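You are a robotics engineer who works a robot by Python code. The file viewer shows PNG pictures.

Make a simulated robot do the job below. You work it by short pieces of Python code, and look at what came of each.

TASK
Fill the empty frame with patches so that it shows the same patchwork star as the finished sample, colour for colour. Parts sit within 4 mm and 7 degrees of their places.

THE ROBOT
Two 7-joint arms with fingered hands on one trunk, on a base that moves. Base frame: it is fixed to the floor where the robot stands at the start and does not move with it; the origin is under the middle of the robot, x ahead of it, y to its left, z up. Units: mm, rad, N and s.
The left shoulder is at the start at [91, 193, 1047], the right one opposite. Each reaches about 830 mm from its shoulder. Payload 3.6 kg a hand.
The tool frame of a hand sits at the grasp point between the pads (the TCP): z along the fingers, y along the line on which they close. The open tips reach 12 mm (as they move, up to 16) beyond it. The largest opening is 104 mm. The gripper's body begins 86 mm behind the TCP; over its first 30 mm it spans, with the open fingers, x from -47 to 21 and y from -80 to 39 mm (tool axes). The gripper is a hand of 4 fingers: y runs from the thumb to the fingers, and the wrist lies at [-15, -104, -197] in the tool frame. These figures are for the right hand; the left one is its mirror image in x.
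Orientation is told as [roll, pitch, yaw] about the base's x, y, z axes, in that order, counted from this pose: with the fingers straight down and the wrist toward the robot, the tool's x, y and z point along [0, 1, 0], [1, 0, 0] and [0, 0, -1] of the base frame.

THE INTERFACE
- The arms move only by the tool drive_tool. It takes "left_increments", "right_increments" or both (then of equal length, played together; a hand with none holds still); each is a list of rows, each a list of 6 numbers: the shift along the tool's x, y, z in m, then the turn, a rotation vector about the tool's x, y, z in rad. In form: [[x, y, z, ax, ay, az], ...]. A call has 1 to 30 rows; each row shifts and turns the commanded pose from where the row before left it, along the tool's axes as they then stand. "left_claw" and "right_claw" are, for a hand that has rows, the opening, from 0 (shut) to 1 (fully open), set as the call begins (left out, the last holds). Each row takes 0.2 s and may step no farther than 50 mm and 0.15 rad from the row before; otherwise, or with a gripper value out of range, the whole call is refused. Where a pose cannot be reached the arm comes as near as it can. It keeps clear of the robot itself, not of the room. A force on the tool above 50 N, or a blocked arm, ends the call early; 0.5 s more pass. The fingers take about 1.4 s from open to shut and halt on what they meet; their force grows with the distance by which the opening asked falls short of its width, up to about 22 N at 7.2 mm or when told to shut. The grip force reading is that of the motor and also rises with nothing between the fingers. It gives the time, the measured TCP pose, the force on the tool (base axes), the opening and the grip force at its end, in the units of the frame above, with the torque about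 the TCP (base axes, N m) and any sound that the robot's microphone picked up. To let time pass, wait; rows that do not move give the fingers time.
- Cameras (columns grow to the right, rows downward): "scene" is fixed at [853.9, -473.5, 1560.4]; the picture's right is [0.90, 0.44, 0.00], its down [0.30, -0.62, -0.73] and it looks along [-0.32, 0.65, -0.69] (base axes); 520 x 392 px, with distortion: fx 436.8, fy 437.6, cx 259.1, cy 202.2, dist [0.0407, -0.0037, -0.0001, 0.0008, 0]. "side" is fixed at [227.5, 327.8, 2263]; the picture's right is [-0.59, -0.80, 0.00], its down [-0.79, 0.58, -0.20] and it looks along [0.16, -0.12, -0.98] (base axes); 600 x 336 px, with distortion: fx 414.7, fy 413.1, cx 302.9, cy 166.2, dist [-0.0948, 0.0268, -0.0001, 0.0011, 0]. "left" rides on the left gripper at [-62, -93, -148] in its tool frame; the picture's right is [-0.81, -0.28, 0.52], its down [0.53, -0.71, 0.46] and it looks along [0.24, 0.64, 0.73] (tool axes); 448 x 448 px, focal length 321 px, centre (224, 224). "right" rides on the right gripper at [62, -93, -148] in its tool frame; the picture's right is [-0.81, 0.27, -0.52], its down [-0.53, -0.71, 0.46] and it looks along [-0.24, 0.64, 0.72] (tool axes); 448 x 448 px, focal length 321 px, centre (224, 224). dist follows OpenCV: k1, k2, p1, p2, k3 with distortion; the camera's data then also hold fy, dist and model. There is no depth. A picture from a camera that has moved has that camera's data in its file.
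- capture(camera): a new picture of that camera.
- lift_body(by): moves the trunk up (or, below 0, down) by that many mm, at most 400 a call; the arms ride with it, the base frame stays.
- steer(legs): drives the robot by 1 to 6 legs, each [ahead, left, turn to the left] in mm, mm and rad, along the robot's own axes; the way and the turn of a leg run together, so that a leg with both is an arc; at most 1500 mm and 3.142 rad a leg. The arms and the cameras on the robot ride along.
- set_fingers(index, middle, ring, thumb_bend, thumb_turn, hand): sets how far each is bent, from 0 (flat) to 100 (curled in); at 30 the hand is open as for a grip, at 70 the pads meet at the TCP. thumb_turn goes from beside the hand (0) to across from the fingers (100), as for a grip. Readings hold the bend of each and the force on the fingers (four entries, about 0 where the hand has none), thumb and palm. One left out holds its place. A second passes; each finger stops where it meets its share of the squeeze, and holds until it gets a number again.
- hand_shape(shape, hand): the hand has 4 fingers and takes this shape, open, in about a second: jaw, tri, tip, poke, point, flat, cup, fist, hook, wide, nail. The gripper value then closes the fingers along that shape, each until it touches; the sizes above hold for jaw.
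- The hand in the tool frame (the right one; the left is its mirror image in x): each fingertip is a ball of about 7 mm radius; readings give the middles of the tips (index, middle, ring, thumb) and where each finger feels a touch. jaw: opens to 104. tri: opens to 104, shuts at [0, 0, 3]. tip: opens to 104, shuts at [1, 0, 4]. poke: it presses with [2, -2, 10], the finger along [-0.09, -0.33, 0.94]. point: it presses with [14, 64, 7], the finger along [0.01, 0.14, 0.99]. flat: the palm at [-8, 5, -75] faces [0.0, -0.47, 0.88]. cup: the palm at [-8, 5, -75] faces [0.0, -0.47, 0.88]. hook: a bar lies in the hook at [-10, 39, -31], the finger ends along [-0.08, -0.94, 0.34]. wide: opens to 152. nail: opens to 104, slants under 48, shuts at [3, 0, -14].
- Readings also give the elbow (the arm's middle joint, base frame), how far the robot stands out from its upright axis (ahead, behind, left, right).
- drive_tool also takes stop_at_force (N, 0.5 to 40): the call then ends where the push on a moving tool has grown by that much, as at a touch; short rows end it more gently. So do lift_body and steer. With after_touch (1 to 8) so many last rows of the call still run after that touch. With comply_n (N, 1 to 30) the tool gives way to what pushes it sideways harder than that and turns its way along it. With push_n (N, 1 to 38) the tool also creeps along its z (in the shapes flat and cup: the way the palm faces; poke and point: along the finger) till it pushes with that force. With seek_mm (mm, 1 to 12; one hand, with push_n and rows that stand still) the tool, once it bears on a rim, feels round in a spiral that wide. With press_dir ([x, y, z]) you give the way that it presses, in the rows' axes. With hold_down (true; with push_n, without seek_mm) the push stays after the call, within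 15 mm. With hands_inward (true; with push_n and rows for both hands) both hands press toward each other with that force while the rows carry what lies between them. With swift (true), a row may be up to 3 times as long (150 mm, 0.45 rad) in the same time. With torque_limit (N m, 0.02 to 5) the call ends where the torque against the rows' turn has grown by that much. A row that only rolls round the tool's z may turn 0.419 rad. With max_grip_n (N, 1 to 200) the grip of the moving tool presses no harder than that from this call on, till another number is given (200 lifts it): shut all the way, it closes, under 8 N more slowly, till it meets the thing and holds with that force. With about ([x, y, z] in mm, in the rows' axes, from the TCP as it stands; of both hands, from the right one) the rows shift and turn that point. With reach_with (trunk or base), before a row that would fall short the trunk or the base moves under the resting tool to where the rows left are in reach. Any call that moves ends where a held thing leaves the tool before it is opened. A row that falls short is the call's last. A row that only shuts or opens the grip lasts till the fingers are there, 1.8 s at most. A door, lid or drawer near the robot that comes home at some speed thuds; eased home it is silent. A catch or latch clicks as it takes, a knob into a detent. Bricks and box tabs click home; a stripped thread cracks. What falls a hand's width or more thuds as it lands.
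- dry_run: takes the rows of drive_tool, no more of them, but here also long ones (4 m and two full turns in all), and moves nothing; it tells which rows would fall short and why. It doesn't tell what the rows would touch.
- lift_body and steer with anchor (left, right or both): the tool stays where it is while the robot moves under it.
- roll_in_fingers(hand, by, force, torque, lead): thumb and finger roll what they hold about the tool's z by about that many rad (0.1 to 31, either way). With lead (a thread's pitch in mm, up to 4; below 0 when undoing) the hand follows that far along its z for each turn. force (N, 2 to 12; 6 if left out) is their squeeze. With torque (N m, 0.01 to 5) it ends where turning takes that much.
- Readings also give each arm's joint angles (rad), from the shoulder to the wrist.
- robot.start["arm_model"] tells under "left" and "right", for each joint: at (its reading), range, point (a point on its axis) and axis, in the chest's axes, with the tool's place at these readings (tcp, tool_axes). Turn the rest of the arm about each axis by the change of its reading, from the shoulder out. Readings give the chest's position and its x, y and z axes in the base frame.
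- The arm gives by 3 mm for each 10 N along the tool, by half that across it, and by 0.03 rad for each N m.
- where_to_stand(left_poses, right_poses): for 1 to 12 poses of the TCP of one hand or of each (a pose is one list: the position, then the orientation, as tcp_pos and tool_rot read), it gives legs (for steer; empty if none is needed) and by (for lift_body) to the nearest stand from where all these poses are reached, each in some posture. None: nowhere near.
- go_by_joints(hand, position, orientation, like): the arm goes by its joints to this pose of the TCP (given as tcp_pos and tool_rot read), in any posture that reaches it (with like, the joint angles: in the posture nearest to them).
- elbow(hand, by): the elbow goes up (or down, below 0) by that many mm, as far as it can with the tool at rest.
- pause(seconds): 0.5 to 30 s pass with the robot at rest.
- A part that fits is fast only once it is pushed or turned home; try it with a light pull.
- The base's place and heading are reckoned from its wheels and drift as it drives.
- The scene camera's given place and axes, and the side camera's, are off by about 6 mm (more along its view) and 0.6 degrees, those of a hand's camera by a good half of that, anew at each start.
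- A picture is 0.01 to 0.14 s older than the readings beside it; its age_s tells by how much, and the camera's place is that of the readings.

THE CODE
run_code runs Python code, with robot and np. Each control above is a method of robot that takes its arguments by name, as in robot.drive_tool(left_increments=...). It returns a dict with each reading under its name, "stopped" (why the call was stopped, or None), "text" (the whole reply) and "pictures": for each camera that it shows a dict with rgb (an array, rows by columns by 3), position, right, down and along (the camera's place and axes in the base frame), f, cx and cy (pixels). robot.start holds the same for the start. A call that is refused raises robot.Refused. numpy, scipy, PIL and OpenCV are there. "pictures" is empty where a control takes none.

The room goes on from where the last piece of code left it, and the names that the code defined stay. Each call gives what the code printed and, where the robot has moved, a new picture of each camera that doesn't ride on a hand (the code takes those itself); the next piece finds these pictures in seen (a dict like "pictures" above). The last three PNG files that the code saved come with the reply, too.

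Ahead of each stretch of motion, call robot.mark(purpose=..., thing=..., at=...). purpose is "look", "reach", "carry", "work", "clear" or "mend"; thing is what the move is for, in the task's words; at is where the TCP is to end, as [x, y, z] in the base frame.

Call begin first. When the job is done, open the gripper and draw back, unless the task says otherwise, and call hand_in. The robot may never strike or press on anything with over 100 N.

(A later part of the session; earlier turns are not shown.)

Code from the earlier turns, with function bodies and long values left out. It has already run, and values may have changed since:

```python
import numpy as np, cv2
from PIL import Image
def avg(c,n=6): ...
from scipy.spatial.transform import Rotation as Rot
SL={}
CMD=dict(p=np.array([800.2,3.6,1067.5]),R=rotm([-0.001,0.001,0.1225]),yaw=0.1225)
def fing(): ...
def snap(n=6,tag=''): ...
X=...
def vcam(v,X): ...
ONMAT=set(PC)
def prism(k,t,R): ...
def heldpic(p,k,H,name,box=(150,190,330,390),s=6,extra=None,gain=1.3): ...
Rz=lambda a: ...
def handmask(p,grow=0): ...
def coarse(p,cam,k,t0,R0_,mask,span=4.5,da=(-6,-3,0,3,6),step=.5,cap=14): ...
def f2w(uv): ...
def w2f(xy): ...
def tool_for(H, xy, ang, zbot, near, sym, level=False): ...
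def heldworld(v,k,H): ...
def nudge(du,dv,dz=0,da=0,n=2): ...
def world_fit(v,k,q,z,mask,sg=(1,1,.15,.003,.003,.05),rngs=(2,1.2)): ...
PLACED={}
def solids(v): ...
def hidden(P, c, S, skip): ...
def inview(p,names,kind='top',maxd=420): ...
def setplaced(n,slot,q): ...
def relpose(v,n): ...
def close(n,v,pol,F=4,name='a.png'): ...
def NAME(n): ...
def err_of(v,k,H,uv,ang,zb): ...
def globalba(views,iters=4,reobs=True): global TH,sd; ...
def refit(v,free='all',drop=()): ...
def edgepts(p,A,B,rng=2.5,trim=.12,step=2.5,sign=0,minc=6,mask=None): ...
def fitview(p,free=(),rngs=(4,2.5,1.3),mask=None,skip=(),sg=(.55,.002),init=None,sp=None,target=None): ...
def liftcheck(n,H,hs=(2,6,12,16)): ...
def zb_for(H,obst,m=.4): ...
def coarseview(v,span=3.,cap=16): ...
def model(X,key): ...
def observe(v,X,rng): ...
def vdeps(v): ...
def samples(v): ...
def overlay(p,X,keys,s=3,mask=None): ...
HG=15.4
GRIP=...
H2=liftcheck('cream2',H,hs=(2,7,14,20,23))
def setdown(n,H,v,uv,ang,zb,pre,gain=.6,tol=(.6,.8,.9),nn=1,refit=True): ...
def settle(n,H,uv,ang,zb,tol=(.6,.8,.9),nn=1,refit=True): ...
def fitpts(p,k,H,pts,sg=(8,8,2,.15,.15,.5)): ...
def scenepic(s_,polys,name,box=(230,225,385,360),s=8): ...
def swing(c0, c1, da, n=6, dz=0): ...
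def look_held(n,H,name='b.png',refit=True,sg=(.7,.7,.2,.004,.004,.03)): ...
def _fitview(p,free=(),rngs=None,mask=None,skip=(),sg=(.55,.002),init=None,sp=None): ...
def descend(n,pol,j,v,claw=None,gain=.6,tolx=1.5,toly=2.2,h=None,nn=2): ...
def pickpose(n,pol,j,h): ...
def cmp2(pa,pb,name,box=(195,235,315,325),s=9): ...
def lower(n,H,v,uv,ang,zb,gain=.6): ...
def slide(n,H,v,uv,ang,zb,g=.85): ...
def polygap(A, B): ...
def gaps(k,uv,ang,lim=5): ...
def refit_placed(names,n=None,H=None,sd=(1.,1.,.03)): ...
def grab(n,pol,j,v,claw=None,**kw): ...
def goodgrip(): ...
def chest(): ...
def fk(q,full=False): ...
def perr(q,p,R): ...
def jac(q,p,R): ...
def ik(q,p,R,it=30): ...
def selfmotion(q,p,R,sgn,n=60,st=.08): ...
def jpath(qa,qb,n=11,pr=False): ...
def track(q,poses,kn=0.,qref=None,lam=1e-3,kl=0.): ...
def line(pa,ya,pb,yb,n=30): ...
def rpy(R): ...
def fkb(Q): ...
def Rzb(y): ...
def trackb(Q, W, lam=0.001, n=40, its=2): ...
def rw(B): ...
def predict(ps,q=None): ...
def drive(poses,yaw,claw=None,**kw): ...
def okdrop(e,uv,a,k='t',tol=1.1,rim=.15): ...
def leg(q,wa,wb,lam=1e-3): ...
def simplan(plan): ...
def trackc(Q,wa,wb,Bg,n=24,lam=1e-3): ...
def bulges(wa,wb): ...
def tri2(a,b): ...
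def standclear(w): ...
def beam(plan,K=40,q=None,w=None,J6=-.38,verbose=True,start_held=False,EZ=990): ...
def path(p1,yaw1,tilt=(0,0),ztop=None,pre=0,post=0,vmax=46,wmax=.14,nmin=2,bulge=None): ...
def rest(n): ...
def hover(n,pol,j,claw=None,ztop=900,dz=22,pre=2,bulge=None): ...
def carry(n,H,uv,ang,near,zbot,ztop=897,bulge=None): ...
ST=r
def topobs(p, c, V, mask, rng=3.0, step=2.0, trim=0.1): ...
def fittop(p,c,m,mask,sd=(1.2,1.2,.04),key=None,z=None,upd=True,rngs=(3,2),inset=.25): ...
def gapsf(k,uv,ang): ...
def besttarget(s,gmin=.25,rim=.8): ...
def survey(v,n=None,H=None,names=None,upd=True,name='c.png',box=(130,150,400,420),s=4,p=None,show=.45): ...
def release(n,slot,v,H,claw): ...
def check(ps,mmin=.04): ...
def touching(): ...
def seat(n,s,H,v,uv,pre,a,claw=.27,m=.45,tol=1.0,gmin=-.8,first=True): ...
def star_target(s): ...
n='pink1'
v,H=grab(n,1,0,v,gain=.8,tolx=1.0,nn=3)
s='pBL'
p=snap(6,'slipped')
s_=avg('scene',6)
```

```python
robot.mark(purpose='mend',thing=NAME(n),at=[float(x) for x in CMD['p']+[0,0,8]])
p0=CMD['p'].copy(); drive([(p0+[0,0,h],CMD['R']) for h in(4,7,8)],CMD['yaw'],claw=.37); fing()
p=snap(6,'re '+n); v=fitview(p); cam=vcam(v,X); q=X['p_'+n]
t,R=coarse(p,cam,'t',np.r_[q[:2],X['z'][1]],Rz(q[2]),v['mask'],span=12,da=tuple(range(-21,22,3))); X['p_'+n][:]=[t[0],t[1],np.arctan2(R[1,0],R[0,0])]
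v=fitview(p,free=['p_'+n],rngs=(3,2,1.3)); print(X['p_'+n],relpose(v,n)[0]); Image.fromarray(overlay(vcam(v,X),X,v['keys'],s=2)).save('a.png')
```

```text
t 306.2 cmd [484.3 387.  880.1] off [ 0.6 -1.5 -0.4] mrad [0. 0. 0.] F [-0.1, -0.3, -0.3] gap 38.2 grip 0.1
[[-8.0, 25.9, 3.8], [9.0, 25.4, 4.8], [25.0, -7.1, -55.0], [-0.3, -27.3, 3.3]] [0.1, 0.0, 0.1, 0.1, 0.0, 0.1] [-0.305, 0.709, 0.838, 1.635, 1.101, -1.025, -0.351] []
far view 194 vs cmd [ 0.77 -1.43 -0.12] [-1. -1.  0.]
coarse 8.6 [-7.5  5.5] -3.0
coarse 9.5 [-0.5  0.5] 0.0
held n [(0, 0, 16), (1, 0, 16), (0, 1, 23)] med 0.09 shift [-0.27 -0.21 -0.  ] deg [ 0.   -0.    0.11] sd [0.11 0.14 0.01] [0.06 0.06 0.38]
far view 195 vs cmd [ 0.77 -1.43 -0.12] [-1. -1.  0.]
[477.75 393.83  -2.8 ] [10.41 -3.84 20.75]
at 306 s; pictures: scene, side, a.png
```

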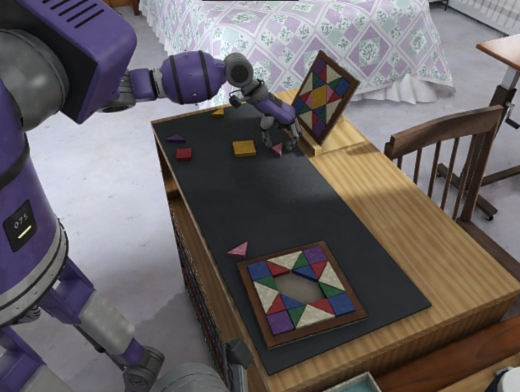

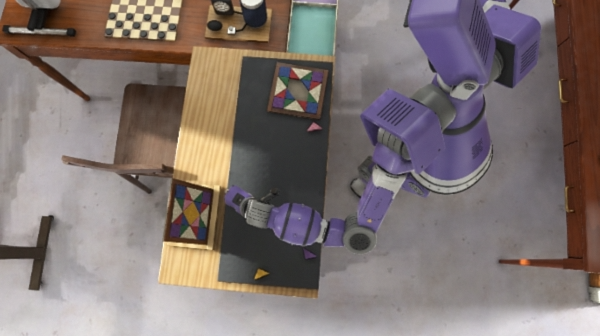

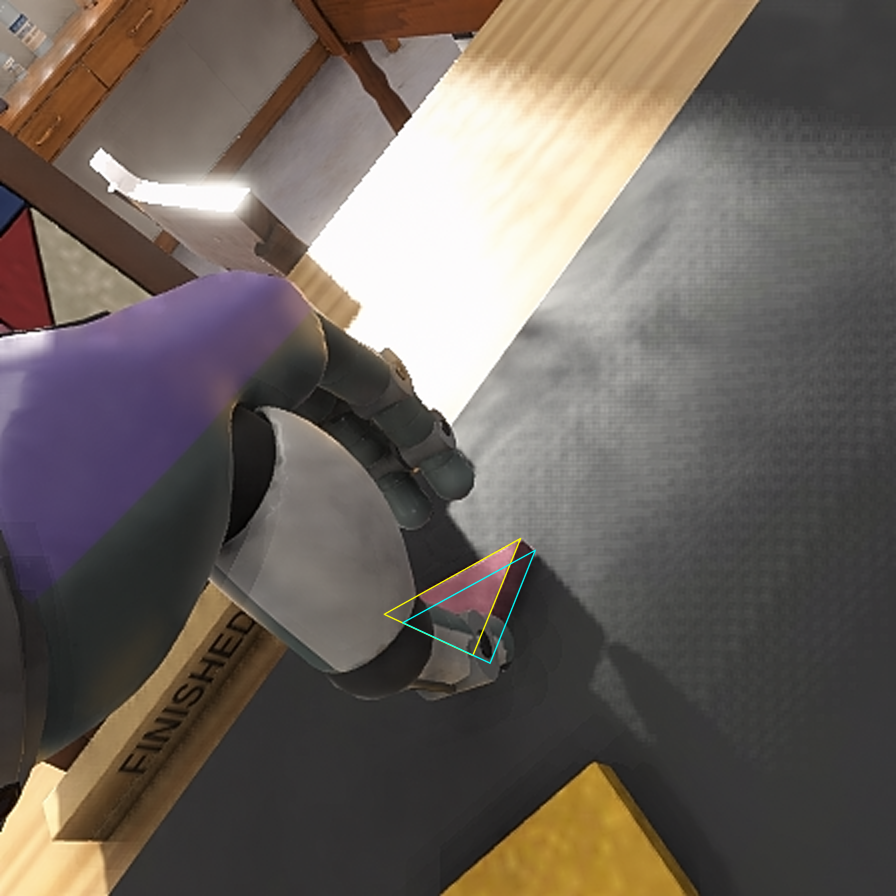

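```python
print(GRIP)
p=snap(6,'hover again '+n); v=fitview(p,free=['p_'+n],rngs=(3,2,1.3))
Image.fromarray(overlay(vcam(v,X),X,v['keys'],s=2)).save('a.png'); print(n,X['p_'+n],'in tool',relpose(v,n)[0], prism('t',*relpose(v,n))[0][0])
print(CMD['p'],np.degrees(CMD['yaw']),ST['left_opening'] if 'left_opening' in ST else ST.keys())
```

```text
{('s', 0): array([-0.9, -1.7]), ('S', 0): array([-0.9, -1.7]), ('T', 1): array([0.2, 4.8]), ('T', 0): array([ 0.2, -4.2]), ('t', 1): array([0.2, 2.8]), ('t', 0): array([ 0.2, -2.3])}
coarse 9.5 [0.5 0. ] 0.0
held n [(0, 0, 16), (1, 0, 16), (0, 1, 23)] med 0.1 shift [-0.5 -0.  -0. ] deg [ 0. -0. -0.] sd [0.11 0.14 0.01] [0.06 0.06 0.38]
far view 196 vs cmd [ 0.77 -1.43 -0.12] [-1. -1.  0.]
pink1 [477.75 393.83  -2.8 ] in tool [10.41 -3.83 20.75] [ 11.01 -21.83  20.72]
[484.3 387.  880.1] 21.37132575837972 dict_keys(['stopped', 'text', 'time', 'left_tcp_pos', 'left_tool_rot', 'left_ft_force', 'left_ft_torque', 'left_finger_gap', 'left_grip_force', 'left_shape', 'left_bend', 'left_finger forces', 'left_fingertips', 'left_joint angles', 'left_elbow', 'right_tcp_pos', 'right_tool_rot', 'right_ft_force', 'right_ft_torque', 'right_finger_gap', 'right_grip_force', 'right_shape', 'right_bend', 'right_finger forces', 'right_fingertips', 'right_joint angles', 'right_elbow', "left joints allow a turn about the tool's z of", 'trunk travel left (down, up)', 'robot x, y, heading', 'stands out', 'chest position', 'chest axes', 'pictures'])
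at 306 s; pictures: a.png
```

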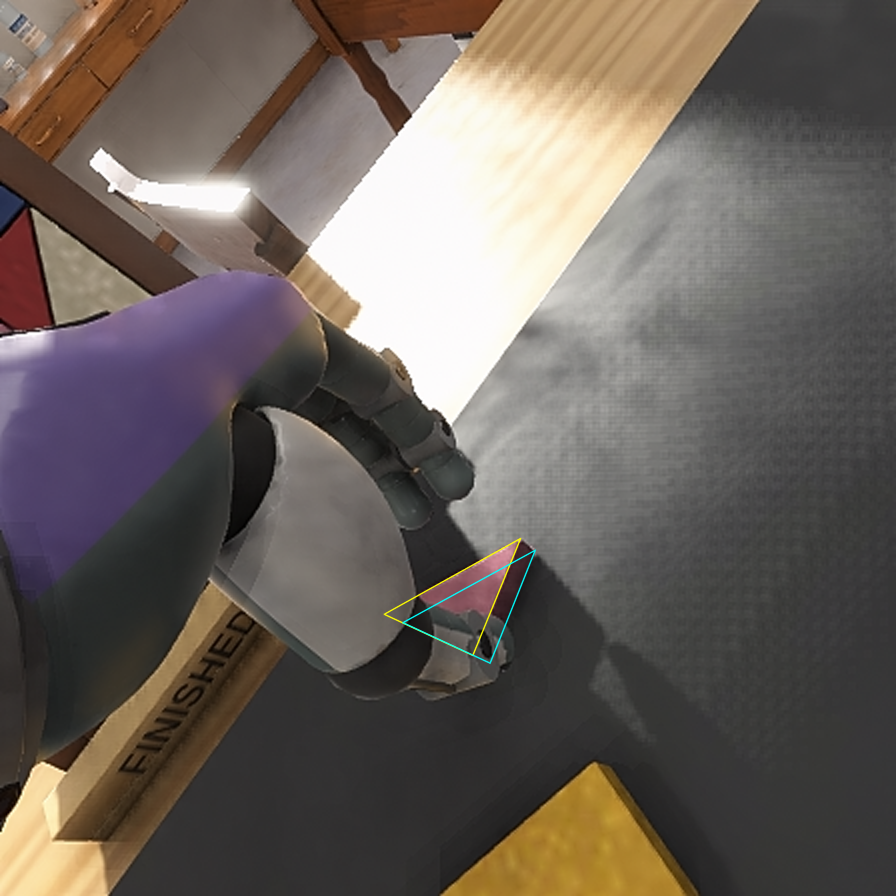

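```python
robot.mark(purpose='mend',thing=NAME(n),at=[float(a) for a in pickpose(n,1,0,HG)[0]])
v=descend('pink1',1,0,v,gain=.7,tolx=.6,nn=3,h=HG-.3)
t,R=relpose(v,n); print(t,prism('t',t,R)[0], ST['left_fingertips'], ST['left_ft_force'])
Image.fromarray(overlay(vcam(v,X),X,v['keys'],s=2)).save('a.png')
```

```text
t 307.4 cmd [475.03 393.16 863.62] off [-2.23  0.34  1.18] mrad [-2. -2.  2.] F [-0.1, 0.3, -1.0] gap 38.7 grip 0.1
coarse 11.4 [-1.   0.5] 0.0
held n [(0, 0, 27), (1, 0, 25), (0, 1, 27)] med 0.15 shift [ 0.3  -0.25 -0.  ] deg [ 0.01 -0.01 -0.36] sd [0.1  0.09 0.01] [0.06 0.06 0.26]
far view 197 vs cmd [-1.67 -0.51  1.08] [-2. -2. -0.]
  patch in tool [0.22 3.95 5.5 ] err [-0.27  1.15  1.39] [0.0, 0.1, 0.0, 0.1, 0.1, 0.0]
t 308.1 cmd [475.91 393.23 862.78] off [-0.41  1.17  0.42] mrad [ 1. -3.  2.] F [0.0, -0.7, -0.4] gap 38.7 grip 0.0
coarse 11.3 [0.5 0.5] 0.0
held n [(0, 0, 27), (1, 0, 26), (0, 1, 27)] med 0.14 shift [-0.3  -0.08 -0.  ] deg [ 0.01 -0.01  0.  ] sd [0.1  0.09 0.01] [0.06 0.06 0.25]
far view 198 vs cmd [-0.25  0.96  0.21] [-0. -2.  2.]
  patch in tool [-0.2   1.6   3.79] err [-0.67 -1.2  -0.32] [0.0, 0.1, 0.1, 0.0, 0.0, 0.0]
t 309.0 cmd [475.21 392.47 862.97] off [-0.11  0.53 -1.27] mrad [-1. -3.  2.] F [-0.6, 0.9, 0.5] gap 38.7 grip 0.0
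coarse 10.8 [ 0.5 -1. ] 0.0
held n [(0, 0, 27), (1, 0, 26), (0, 1, 26)] med 0.17 shift [-0.65 -0.12 -0.  ] deg [ 0.01 -0.01  0.17] sd [0.1  0.09 0.01] [0.06 0.06 0.27]
far view 199 vs cmd [ 0.1  -0.65 -0.21] [-2. -4.  1.]
  patch in tool [0.93 2.17 3.57] err [ 0.41 -0.63 -0.55] [0.1, 0.0, 0.0, 0.1, 0.1, 0.1]
[0.93 2.17 3.57] [[  0.61 -15.83   3.52]
 [-25.91  11.66   3.67]
 [ 28.1   10.69   3.52]] [[-7.4, 26.9, 4.1], [9.0, 25.4, 4.8], [25.0, -7.1, -55.0], [-0.3, -27.3, 3.3]] [-0.6, 0.9, 0.5]
at 309 s; pictures: scene, side, a.png
```

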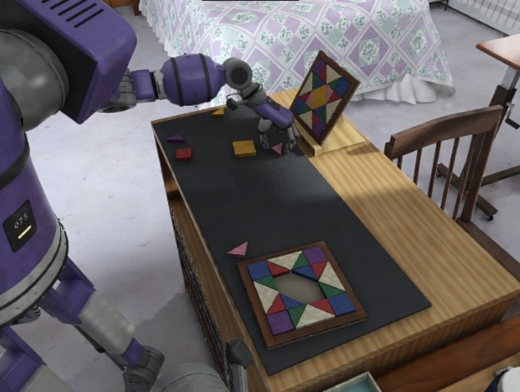

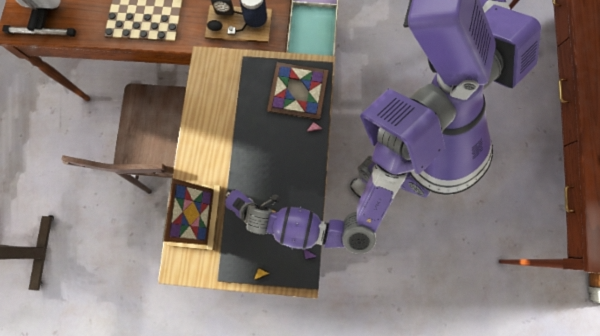

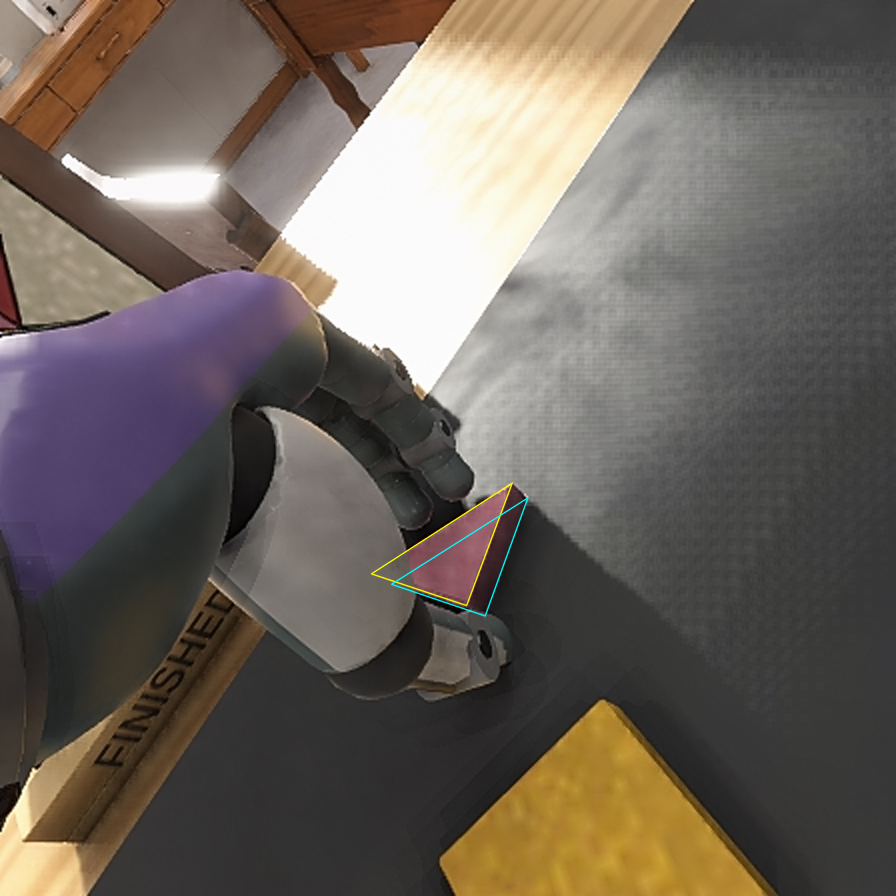

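```python
H=close(n,v,1); print(goodgrip(), prism('t',*H)[0])
```

```text
t 310.3 cmd [475.28 392.02 862.83] off [-0.38  1.38 -0.93] mrad [2. 2. 1.] F [-0.2, 0.5, 0.6] gap 23.7 grip 4.1
[[-8.8, 19.4, 2.5], [9.6, 18.1, 3.7], [25.6, -6.6, -56.9], [-1.6, -20.9, 3.5]] [1.0, 2.8, 0.0, 0.0, 3.8, 0.1] [-0.298, 0.712, 0.827, 1.546, 1.18, -1.0, -0.501] [('left_touch', [[-9.3, 13.3, 2.8], [8.4, 12.5, 3.7], None, [-0.4, -14.7, 3.5]])]
far view 200 vs cmd [-0.12  0.2   0.13] [0. 0. 0.]
coarse 9.7 [-0.5  0.5] -3.0
held n [(0, 0, 25), (1, 0, 23), (0, 1, 11)] med 0.12 shift [-0.02 -0.15  0.02] deg [-0.06  0.08  0.44] sd [0.15 0.18 0.15] [0.17 0.17 0.36]
in hand [0.41 2.53 3.78]
True [[ -0.72 -15.45   3.77]
 [-25.98  13.21   3.87]
 [ 27.93   9.81   3.7 ]]
at 310 s; pictures: scene, side, a.png
```

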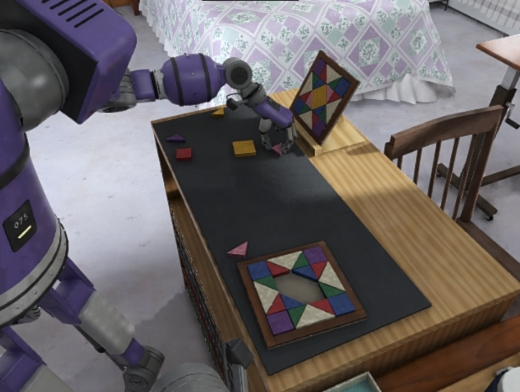

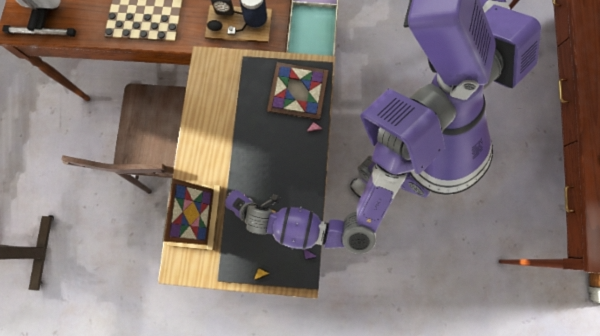

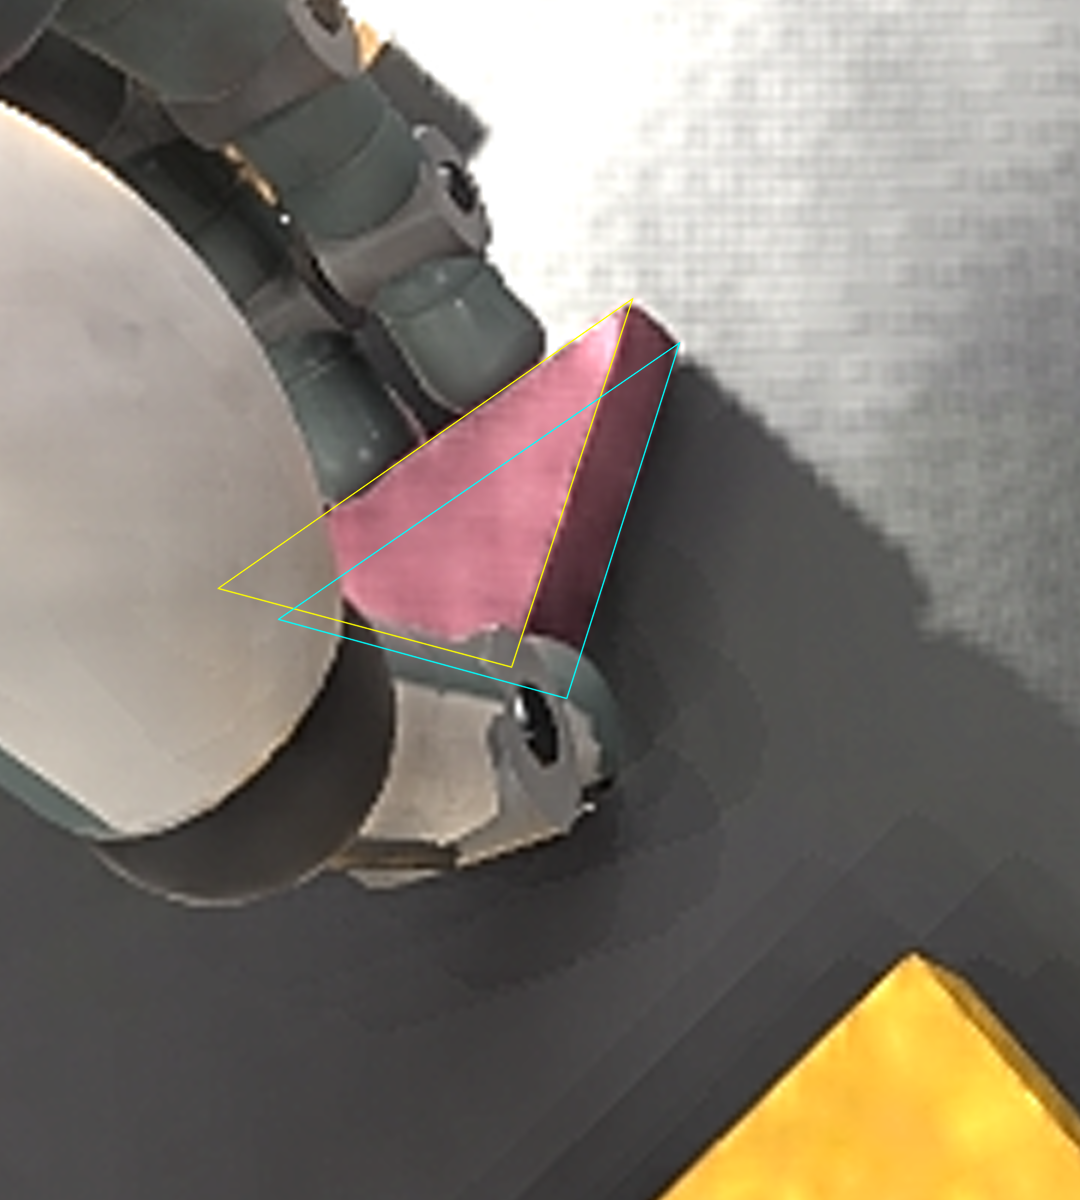

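```python
s='pBL'; a=SL[s]['a']; uv=besttarget(s,gmin=.1); pre=star_target(s)[1]; print(uv,pre,gaps('t',uv,a),gaps('t',uv+pre,a))
pos,y,tl=tool_for(H,f2w(uv+pre),X['fr'][2]+a,X['z'][2]+15,np.radians(-1),1); print(pos,np.degrees(y))
robot.mark(purpose='carry',thing=NAME(n),at=[float(x) for x in pos])
H2=liftcheck(n,H); print(H2[0],goodgrip())
```

```text
[-27.47 -27.27] [2. 2.] {'blueS1': 1.2, 'cream3': 2.5, 'cream1': 0.9, 'red2': 0.4, 'red3': 2.6, 'green1': 2.0, 'green2': 0.3, 'blue1': 3.5, 'blue2': 3.0, 'rim': 40.2} {'blueS1': 3.2, 'cream3': 3.6, 'cream1': 2.8, 'red2': 2.4, 'red3': 4.6, 'green1': 3.9, 'green2': 2.3, 'blue1': 3.5, 'blue2': 3.1, 'rim': 42.2}
[659.19   0.98 884.07] -4.404328172940341
t 311.5 cmd [475.28 392.02 878.83] off [-1.98 -0.32 -1.03] mrad [2. 2. 1.] F [-0.1, -0.1, 0.1] gap 22.0 grip 3.6
[[-9.1, 19.4, 3.6], [9.6, 18.1, 3.7], [24.7, -5.0, -61.7], [-1.6, -20.9, 3.5]] [1.6, 2.6, 0.1, 0.1, 4.0, 0.1] [-0.323, 0.721, 0.86, 1.585, 1.183, -1.028, -0.473] [('left_touch', [[-9.1, 12.9, 4.6], [8.1, 11.7, 3.5], None, [0.2, -15.2, 2.9]])]
held n [(0, 0, 24), (1, 0, 22), (0, 1, 11)] med 0.13 shift [ 0.08 -0.36  0.12] deg [-0.49  0.81  1.27] sd [0.18 0.34 0.44] [0.84 0.78 0.7 ]
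[0.49 2.17 3.91] True
at 312 s; pictures: scene, side, c.png
```

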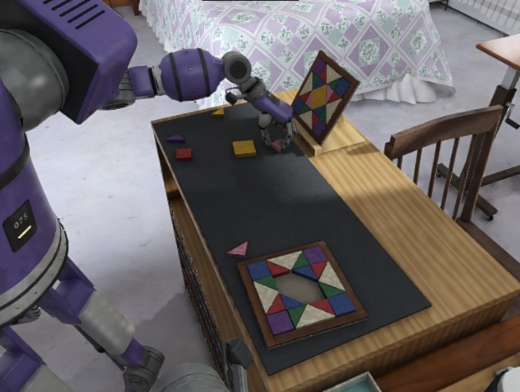

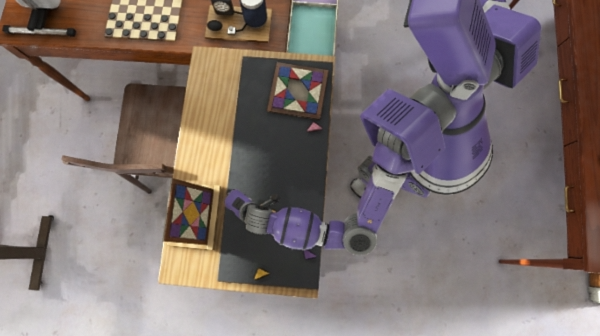

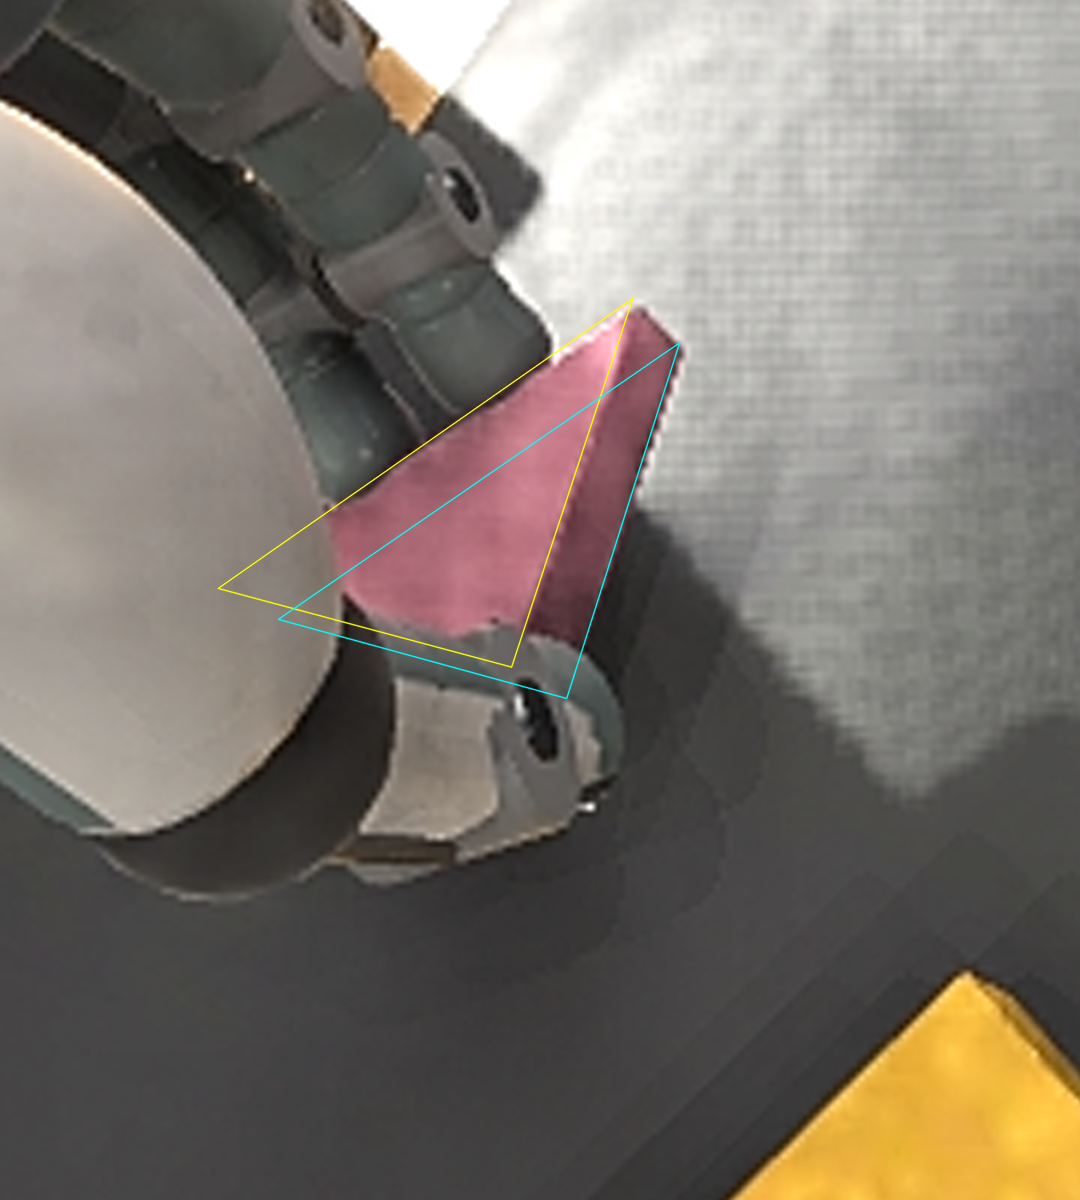

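```python
H=H2
carry(n,H,uv+pre,a,-1,X['z'][2]+15,bulge=np.zeros(4))
v,H=look_held(n,H,sg=(1,1,.2,.004,.004,.04)); survey(v,n,H); print(goodgrip(),H[0])
```

```text
bulge [0. 0. 0. 0.] rows 15
predicted [ 0.19  0.45 -0.16  2.22  0.32 -1.37  0.23] margin 0.24 max j6 -1.03 max step 0.07
t 314.8 cmd [659.47   0.71 884.19] off [-0.87  0.69 -2.99] mrad [3. 5. 3.] F [1.1, -0.5, -0.3] gap 22.0 grip 4.1
[[-9.1, 19.4, 3.6], [9.6, 18.1, 3.7], [24.7, -5.0, -61.7], [-1.6, -20.9, 3.5]] [1.5, 2.3, 0.1, 0.0, 4.0, 0.0] [0.197, 0.44, -0.162, 2.204, 0.309, -1.367, 0.223] [('left_touch', [[-9.4, 12.6, 3.6], [7.6, 12.3, 3.7], None, [0.0, -15.2, 4.4]])]
view 201 n 330 med 0.25 p80 0.5 dev [0.32 0.48 0.47] [-4.1  1.1  0.3] sd [0.05 0.08 0.14] vs cmd [ 0.56  0.4  -2.57] [-2.  6.  4.]
held n [(0, 0, 24), (1, 0, 22), (0, 1, 10)] med 0.1 shift [-0.1  -0.25  0.02] deg [-0.05  0.05 -0.41] sd [0.15 0.2  0.2 ] [0.22 0.22 0.36]
held: uv [-25.55 -24.84] ang 135.62 underside over floor [12.34 12.01 12.86] tcp over floor 27.32
blueS2   sTR  [60.28 59.73] moved [0.43 0.16] off [ 0.28 -0.27] ang 0.3 sd [0.19 0.42] [ 0 15 16  0] inset 0.24 med 0.04
red2     rL   [-53.34 -26.93] moved [0.29 0.35] off [-0.01 -0.27] ang 1.2 sd [0.4  0.27] [ 0 15 20] inset 0.28 med 0.10
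red3     rB   [ 26.73 -54.55] moved [-0.41  0.31] off [ 0.06 -1.22] ang 0.8 sd [0.08 0.13] [26 46 28] inset 0.28 med 0.05
green4   gR   [ 54.76 -26.19] moved [0.56 0.94] off [1.43 0.48] ang -0.0 sd [0.11 0.15] [23 38 22] inset -0.17 med 0.12
True [0.39 1.92 3.93]
at 315 s; pictures: scene, side, b.png, c.png
```

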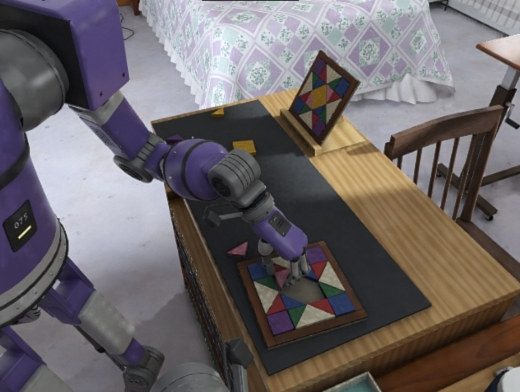

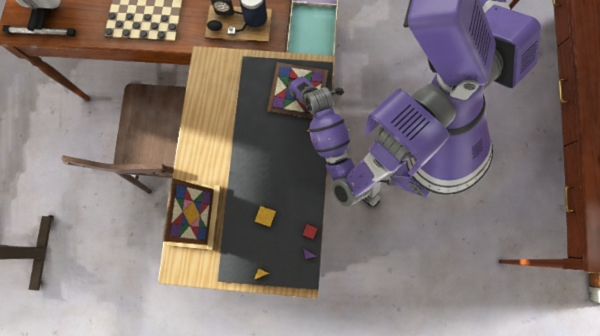

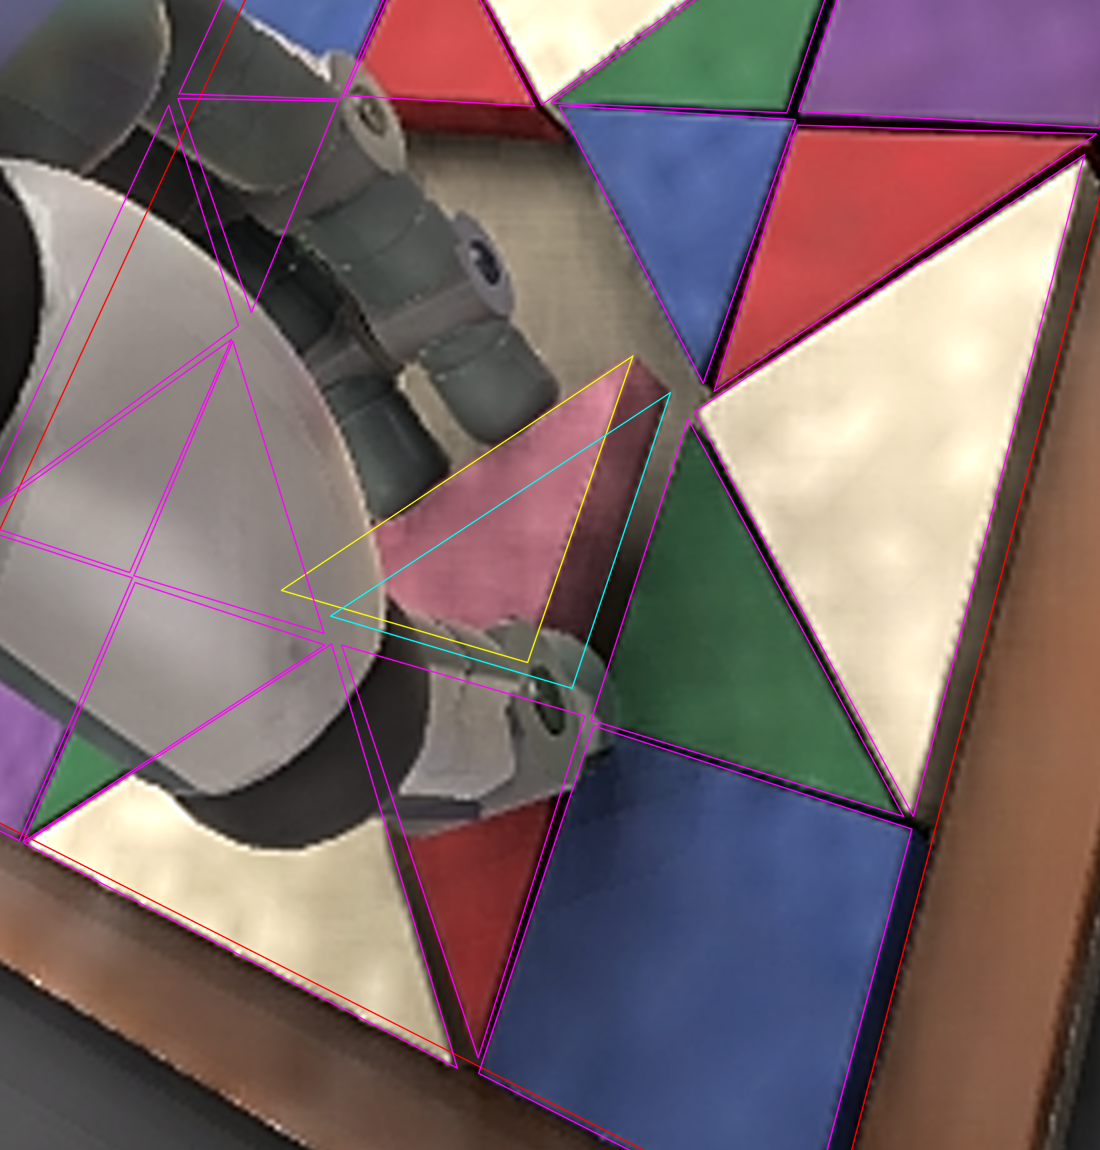

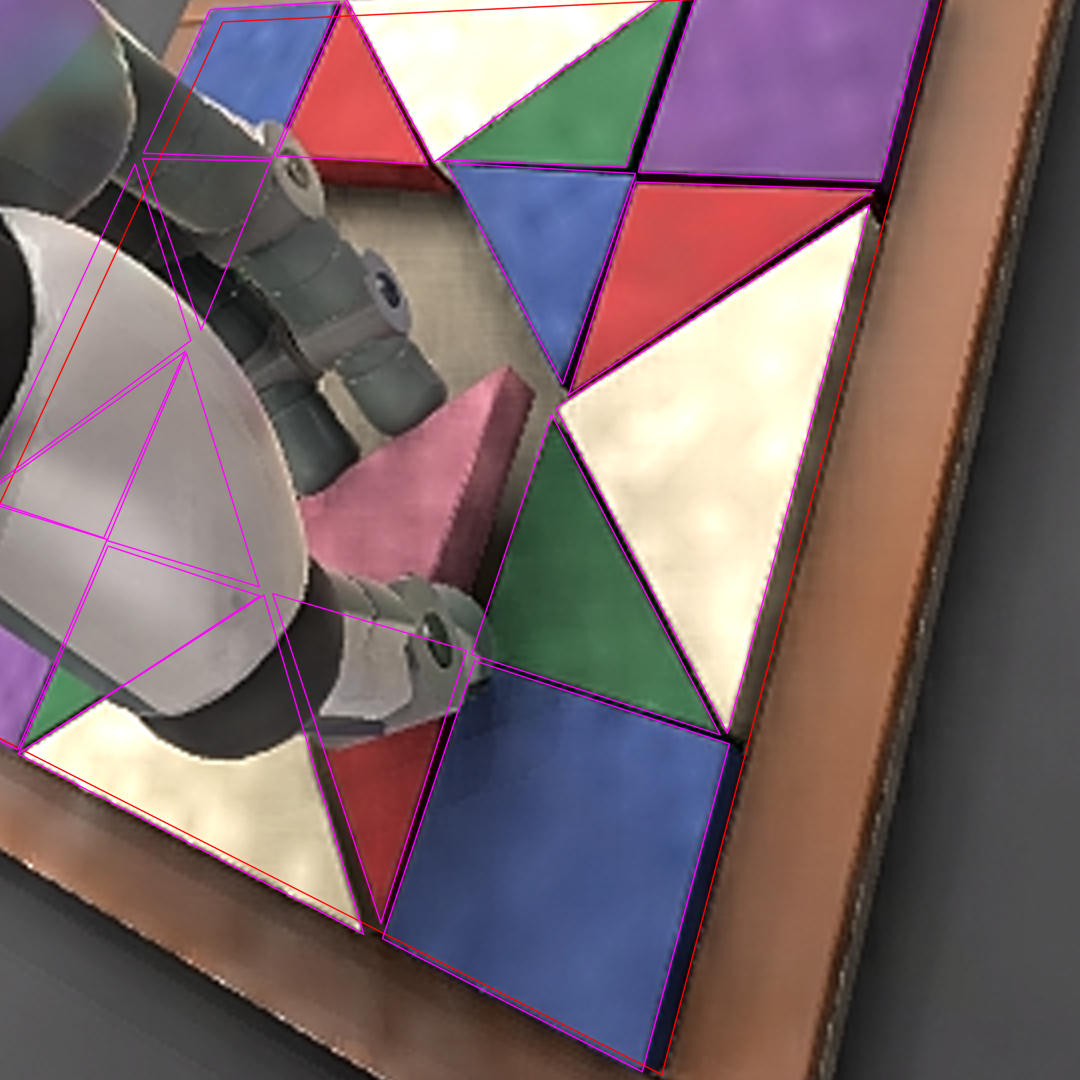

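```python
uv=besttarget(s,gmin=.1); print(uv,gaps('t',uv,a))
v=seat(n,s,H,v,uv,pre,a,claw=.33,m=.55,gmin=-1.1,tol=.8)
```

```text
[-27.47 -27.47] {'blueS1': 1.2, 'cream3': 2.9, 'cream1': 0.9, 'red2': 0.1, 'red3': 2.0, 'green1': 2.0, 'green2': 0.2, 'blue1': 3.6, 'blue2': 3.2, 'rim': 40.2}
t 315.9 cmd [659.58   0.67 879.55] off [-1.88  1.33  0.85] mrad [ 8. -2. -5.] F [0.5, 0.7, 0.4] gap 22.0 grip 4.0
view 202 n 315 med 0.17 p80 0.36 dev [ 0.39  0.34 -0.03] [-4.6 -0.7  0.2] sd [0.05 0.08 0.14] vs cmd [-0.58  0.07  0.13] [ 2. -3. -4.]
held: uv [-25.92 -25.72] ang 134.75 underside over floor [10.24 10.06 11.12] tcp over floor 25.38
  err [ 0.44  0.33 -0.14  0.25] [2.0, 1.9, 0.1, 0.1, 3.9, 0.0] [[-8.6, 12.6, 3.3], [7.7, 12.3, 4.5], None, [-1.6, -14.4, 3.8]]
[0.5, 0.7, 0.4]
  now {'blueS1': 2.8, 'cream3': 3.3, 'cream1': 2.2, 'red2': 1.7, 'red3': 3.6, 'green1': 3.6, 'green2': 1.8, 'blue1': 3.6, 'blue2': 3.2, 'rim': 41.7}
t 316.7 cmd [657.41   0.63 879.41] off [-1.01  0.67 -0.01] mrad [ 6. -3. -9.] F [0.1, 0.0, 0.5] gap 22.0 grip 4.0
view 203 n 302 med 0.18 p80 0.38 dev [0.14 0.4  0.3 ] [-4.  -0.8  0.5] sd [0.05 0.08 0.15] vs cmd [-0.43  0.64  1.22] [ 1. -5. -8.]
held: uv [-27.68 -26.8 ] ang 134.76 underside over floor [11.17 11.05 12.06] tcp over floor 26.33
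   [0.1, 0.0, 0.5] [1.8, 2.0, 0.1, 0.1, 4.0, 0.0] [[-9.8, 12.6, 3.9], [7.7, 12.2, 3.8], None, [-1.1, -15.2, 3.8]]
  now {'blueS1': 1.7, 'cream3': 2.3, 'cream1': 1.4, 'red2': -0.1, 'red3': 2.5, 'green1': 1.9, 'green2': 0.7, 'blue1': 4.1, 'blue2': 2.7, 'rim': 39.9}
t 317.2 cmd [657.18   0.18 878.69] off [-1.18  0.92  0.71] mrad [ 8. -1. -2.] F [-0.7, 0.2, -0.1] gap 22.0 grip 4.5
view 204 n 294 med 0.19 p80 0.39 dev [0.35 0.02 0.3 ] [-5.5 -0.9 -0.8] sd [0.06 0.08 0.15] vs cmd [-0.27  1.08  0.87] [ 1. -3. -3.]
held: uv [-27.77 -26.85] ang 135.25 underside over floor [10.13  9.95 10.99] tcp over floor 25.26
   [-0.7, 0.2, -0.1] [1.9, 2.0, 0.0, 0.0, 4.0, 0.1] [[-8.3, 12.6, 4.0], [8.3, 12.0, 3.9], None, [-1.4, -14.7, 4.1]]
  now {'blueS1': 1.5, 'cream3': 2.2, 'cream1': 1.5, 'red2': -0.1, 'red3': 2.7, 'green1': 1.6, 'green2': 0.7, 'blue1': 4.2, 'blue2': 2.6, 'rim': 39.8}
t 318.4 cmd [657.18   0.18 878.69] off [-1.08  0.92  0.71] mrad [ 8. -1. -2.] F [0.3, -0.2, 0.1] gap 32.8 grip 0.1
view 205 n 327 med 0.19 p80 0.39 dev [ 0.34 -0.07  0.5 ] [-4.1 -0.2 -0.1] sd [0.05 0.08 0.14] vs cmd [-0.26  0.97  1.14] [ 3. -2. -2.]
[0.1, 0.0, 0.0, 0.0, 0.0, 0.0]
purple1  sTL  [-60.56  59.94] moved [0.08 0.45] off [-0.56 -0.06] ang 0.2 sd [0.25 0.39] [ 0  0  6 16] inset 0.23 med 0.06
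pink1    pBL  [-26.61 -25.8 ] moved [1.14 1.13] off [0.05 0.87] ang 0.2 sd [0.24 1.2 ] [ 0 14  0] inset 0.20 med 0.07
at 318 s; pictures: scene, side, b.png, c.png
```

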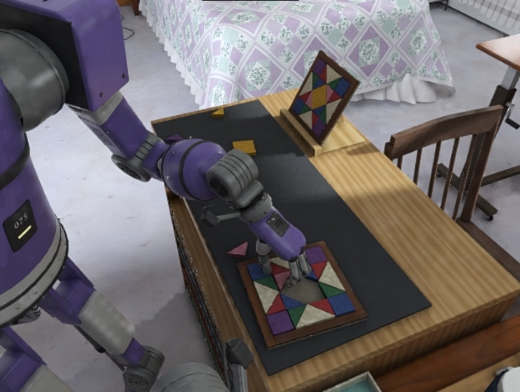

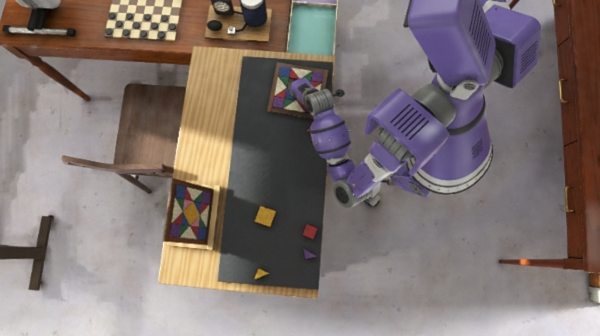

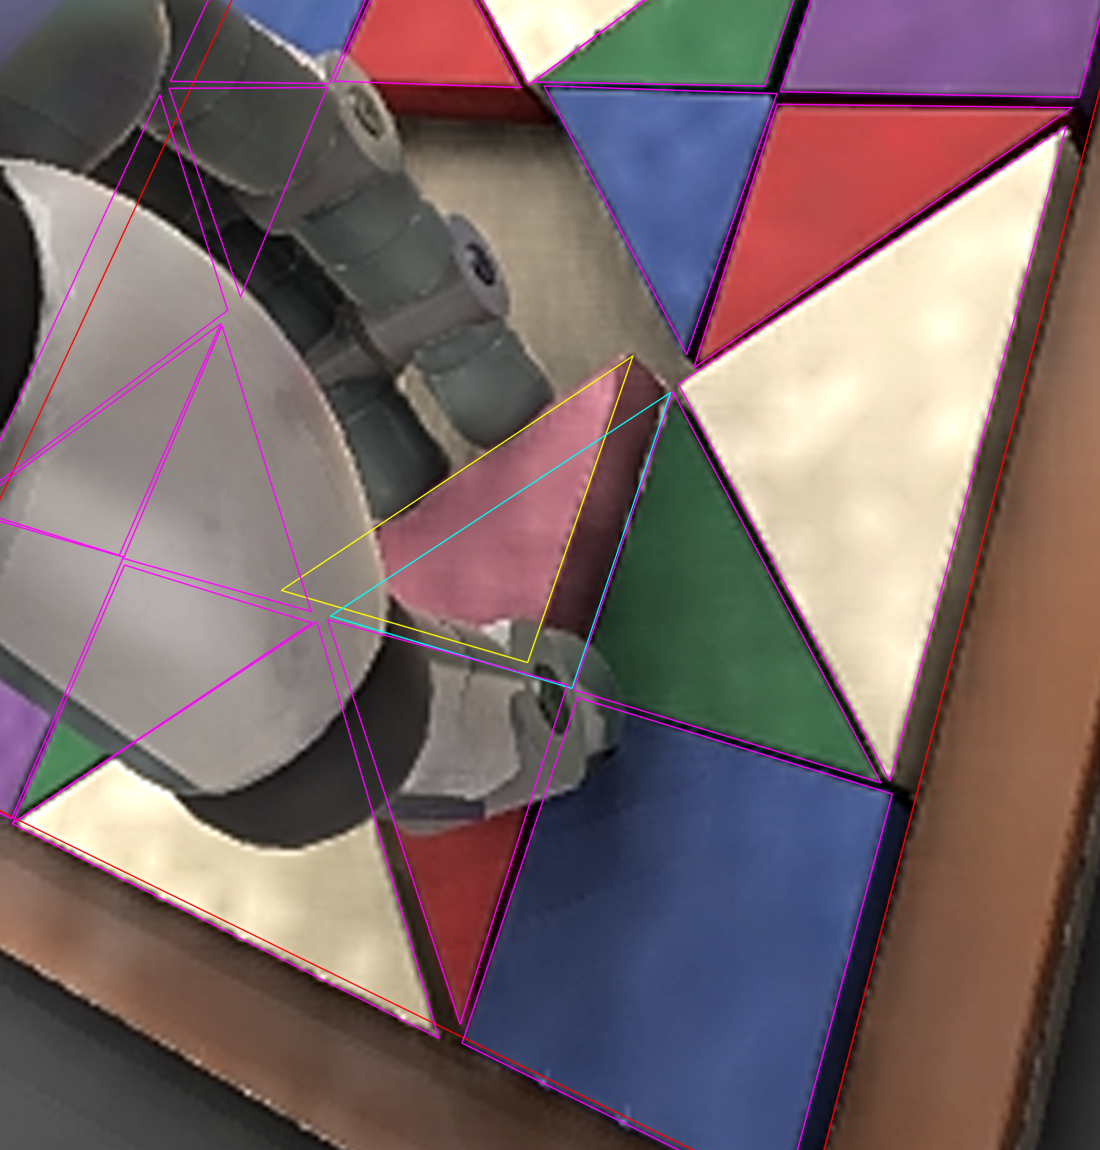

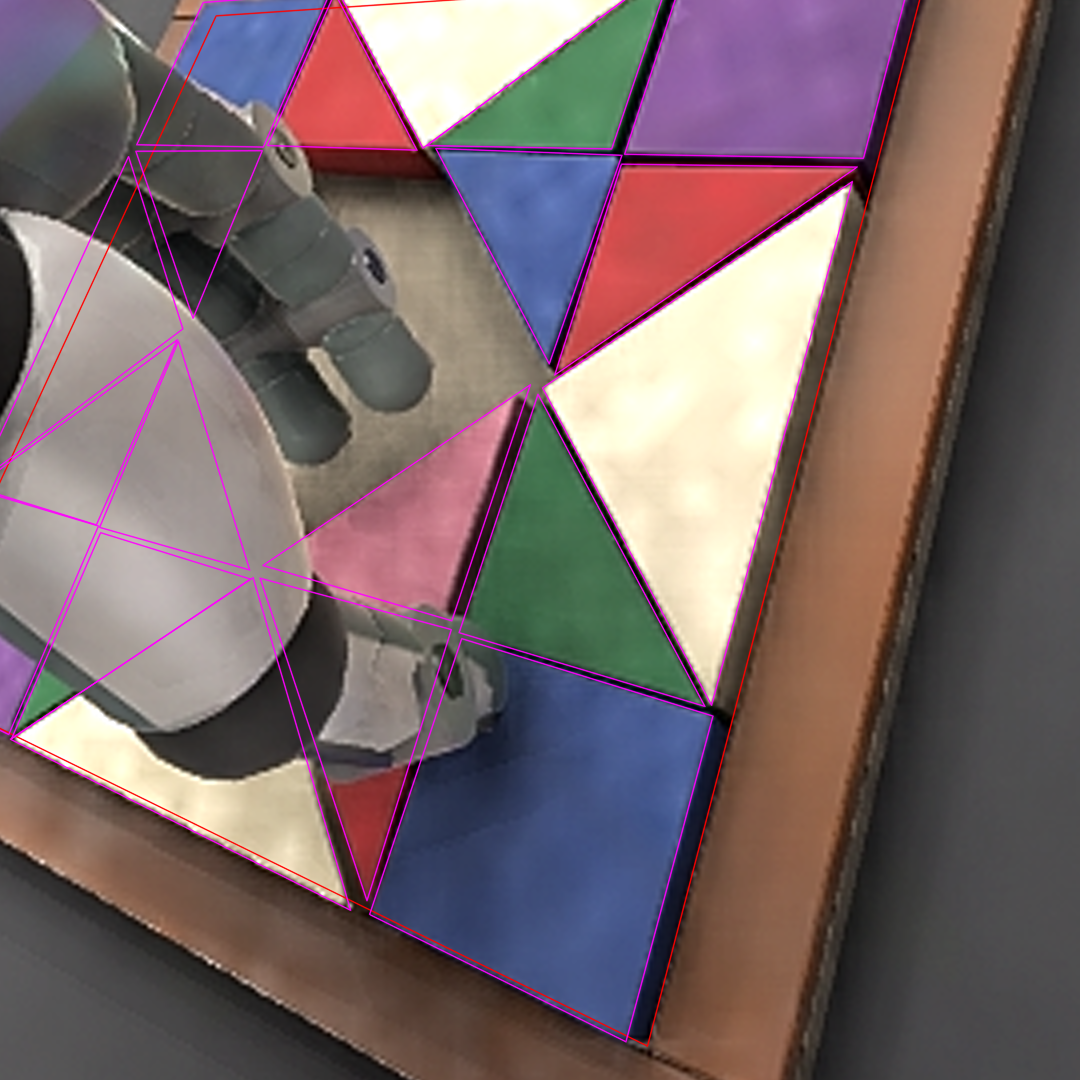

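```python
p=snap(8,'pink1 check'); c=vcam(v,X); mask=handmask(p)
X['q_pink1'][:2]=f2w(np.array([-27.6,-24.8]))[:2]
for i in range(2):
    r=fittop(p,c,'pink1',mask,upd=True); print(w2f(r[0]),np.degrees(r[0][2]-X['fr'][2]),r[1:])
heldpic(p,'t',None,'c.png',box=(190,220,290,330),s=10,gain=1.6,extra=[(c,model(X,('ptop',m)),(255,0,255)) for m in PLACED])
heldpic(p,'t',None,'b.png',box=(190,220,290,330),s=10,gain=1.6,extra=[])
```

```text
[-28.04 -24.23] 135.1961093063456 (array([0.21, 0.47, 0.01, 0.23]), array([30, 14,  0]), np.float64(0.3022403640876512), np.float64(0.08753277941642786))
[-28.15 -24.19] 135.16185789730244 (array([0.21, 0.47, 0.01, 0.23]), array([30, 14,  0]), np.float64(0.2594208257658703), np.float64(0.08229896041456318))
at 318 s; pictures: c.png, b.png
```

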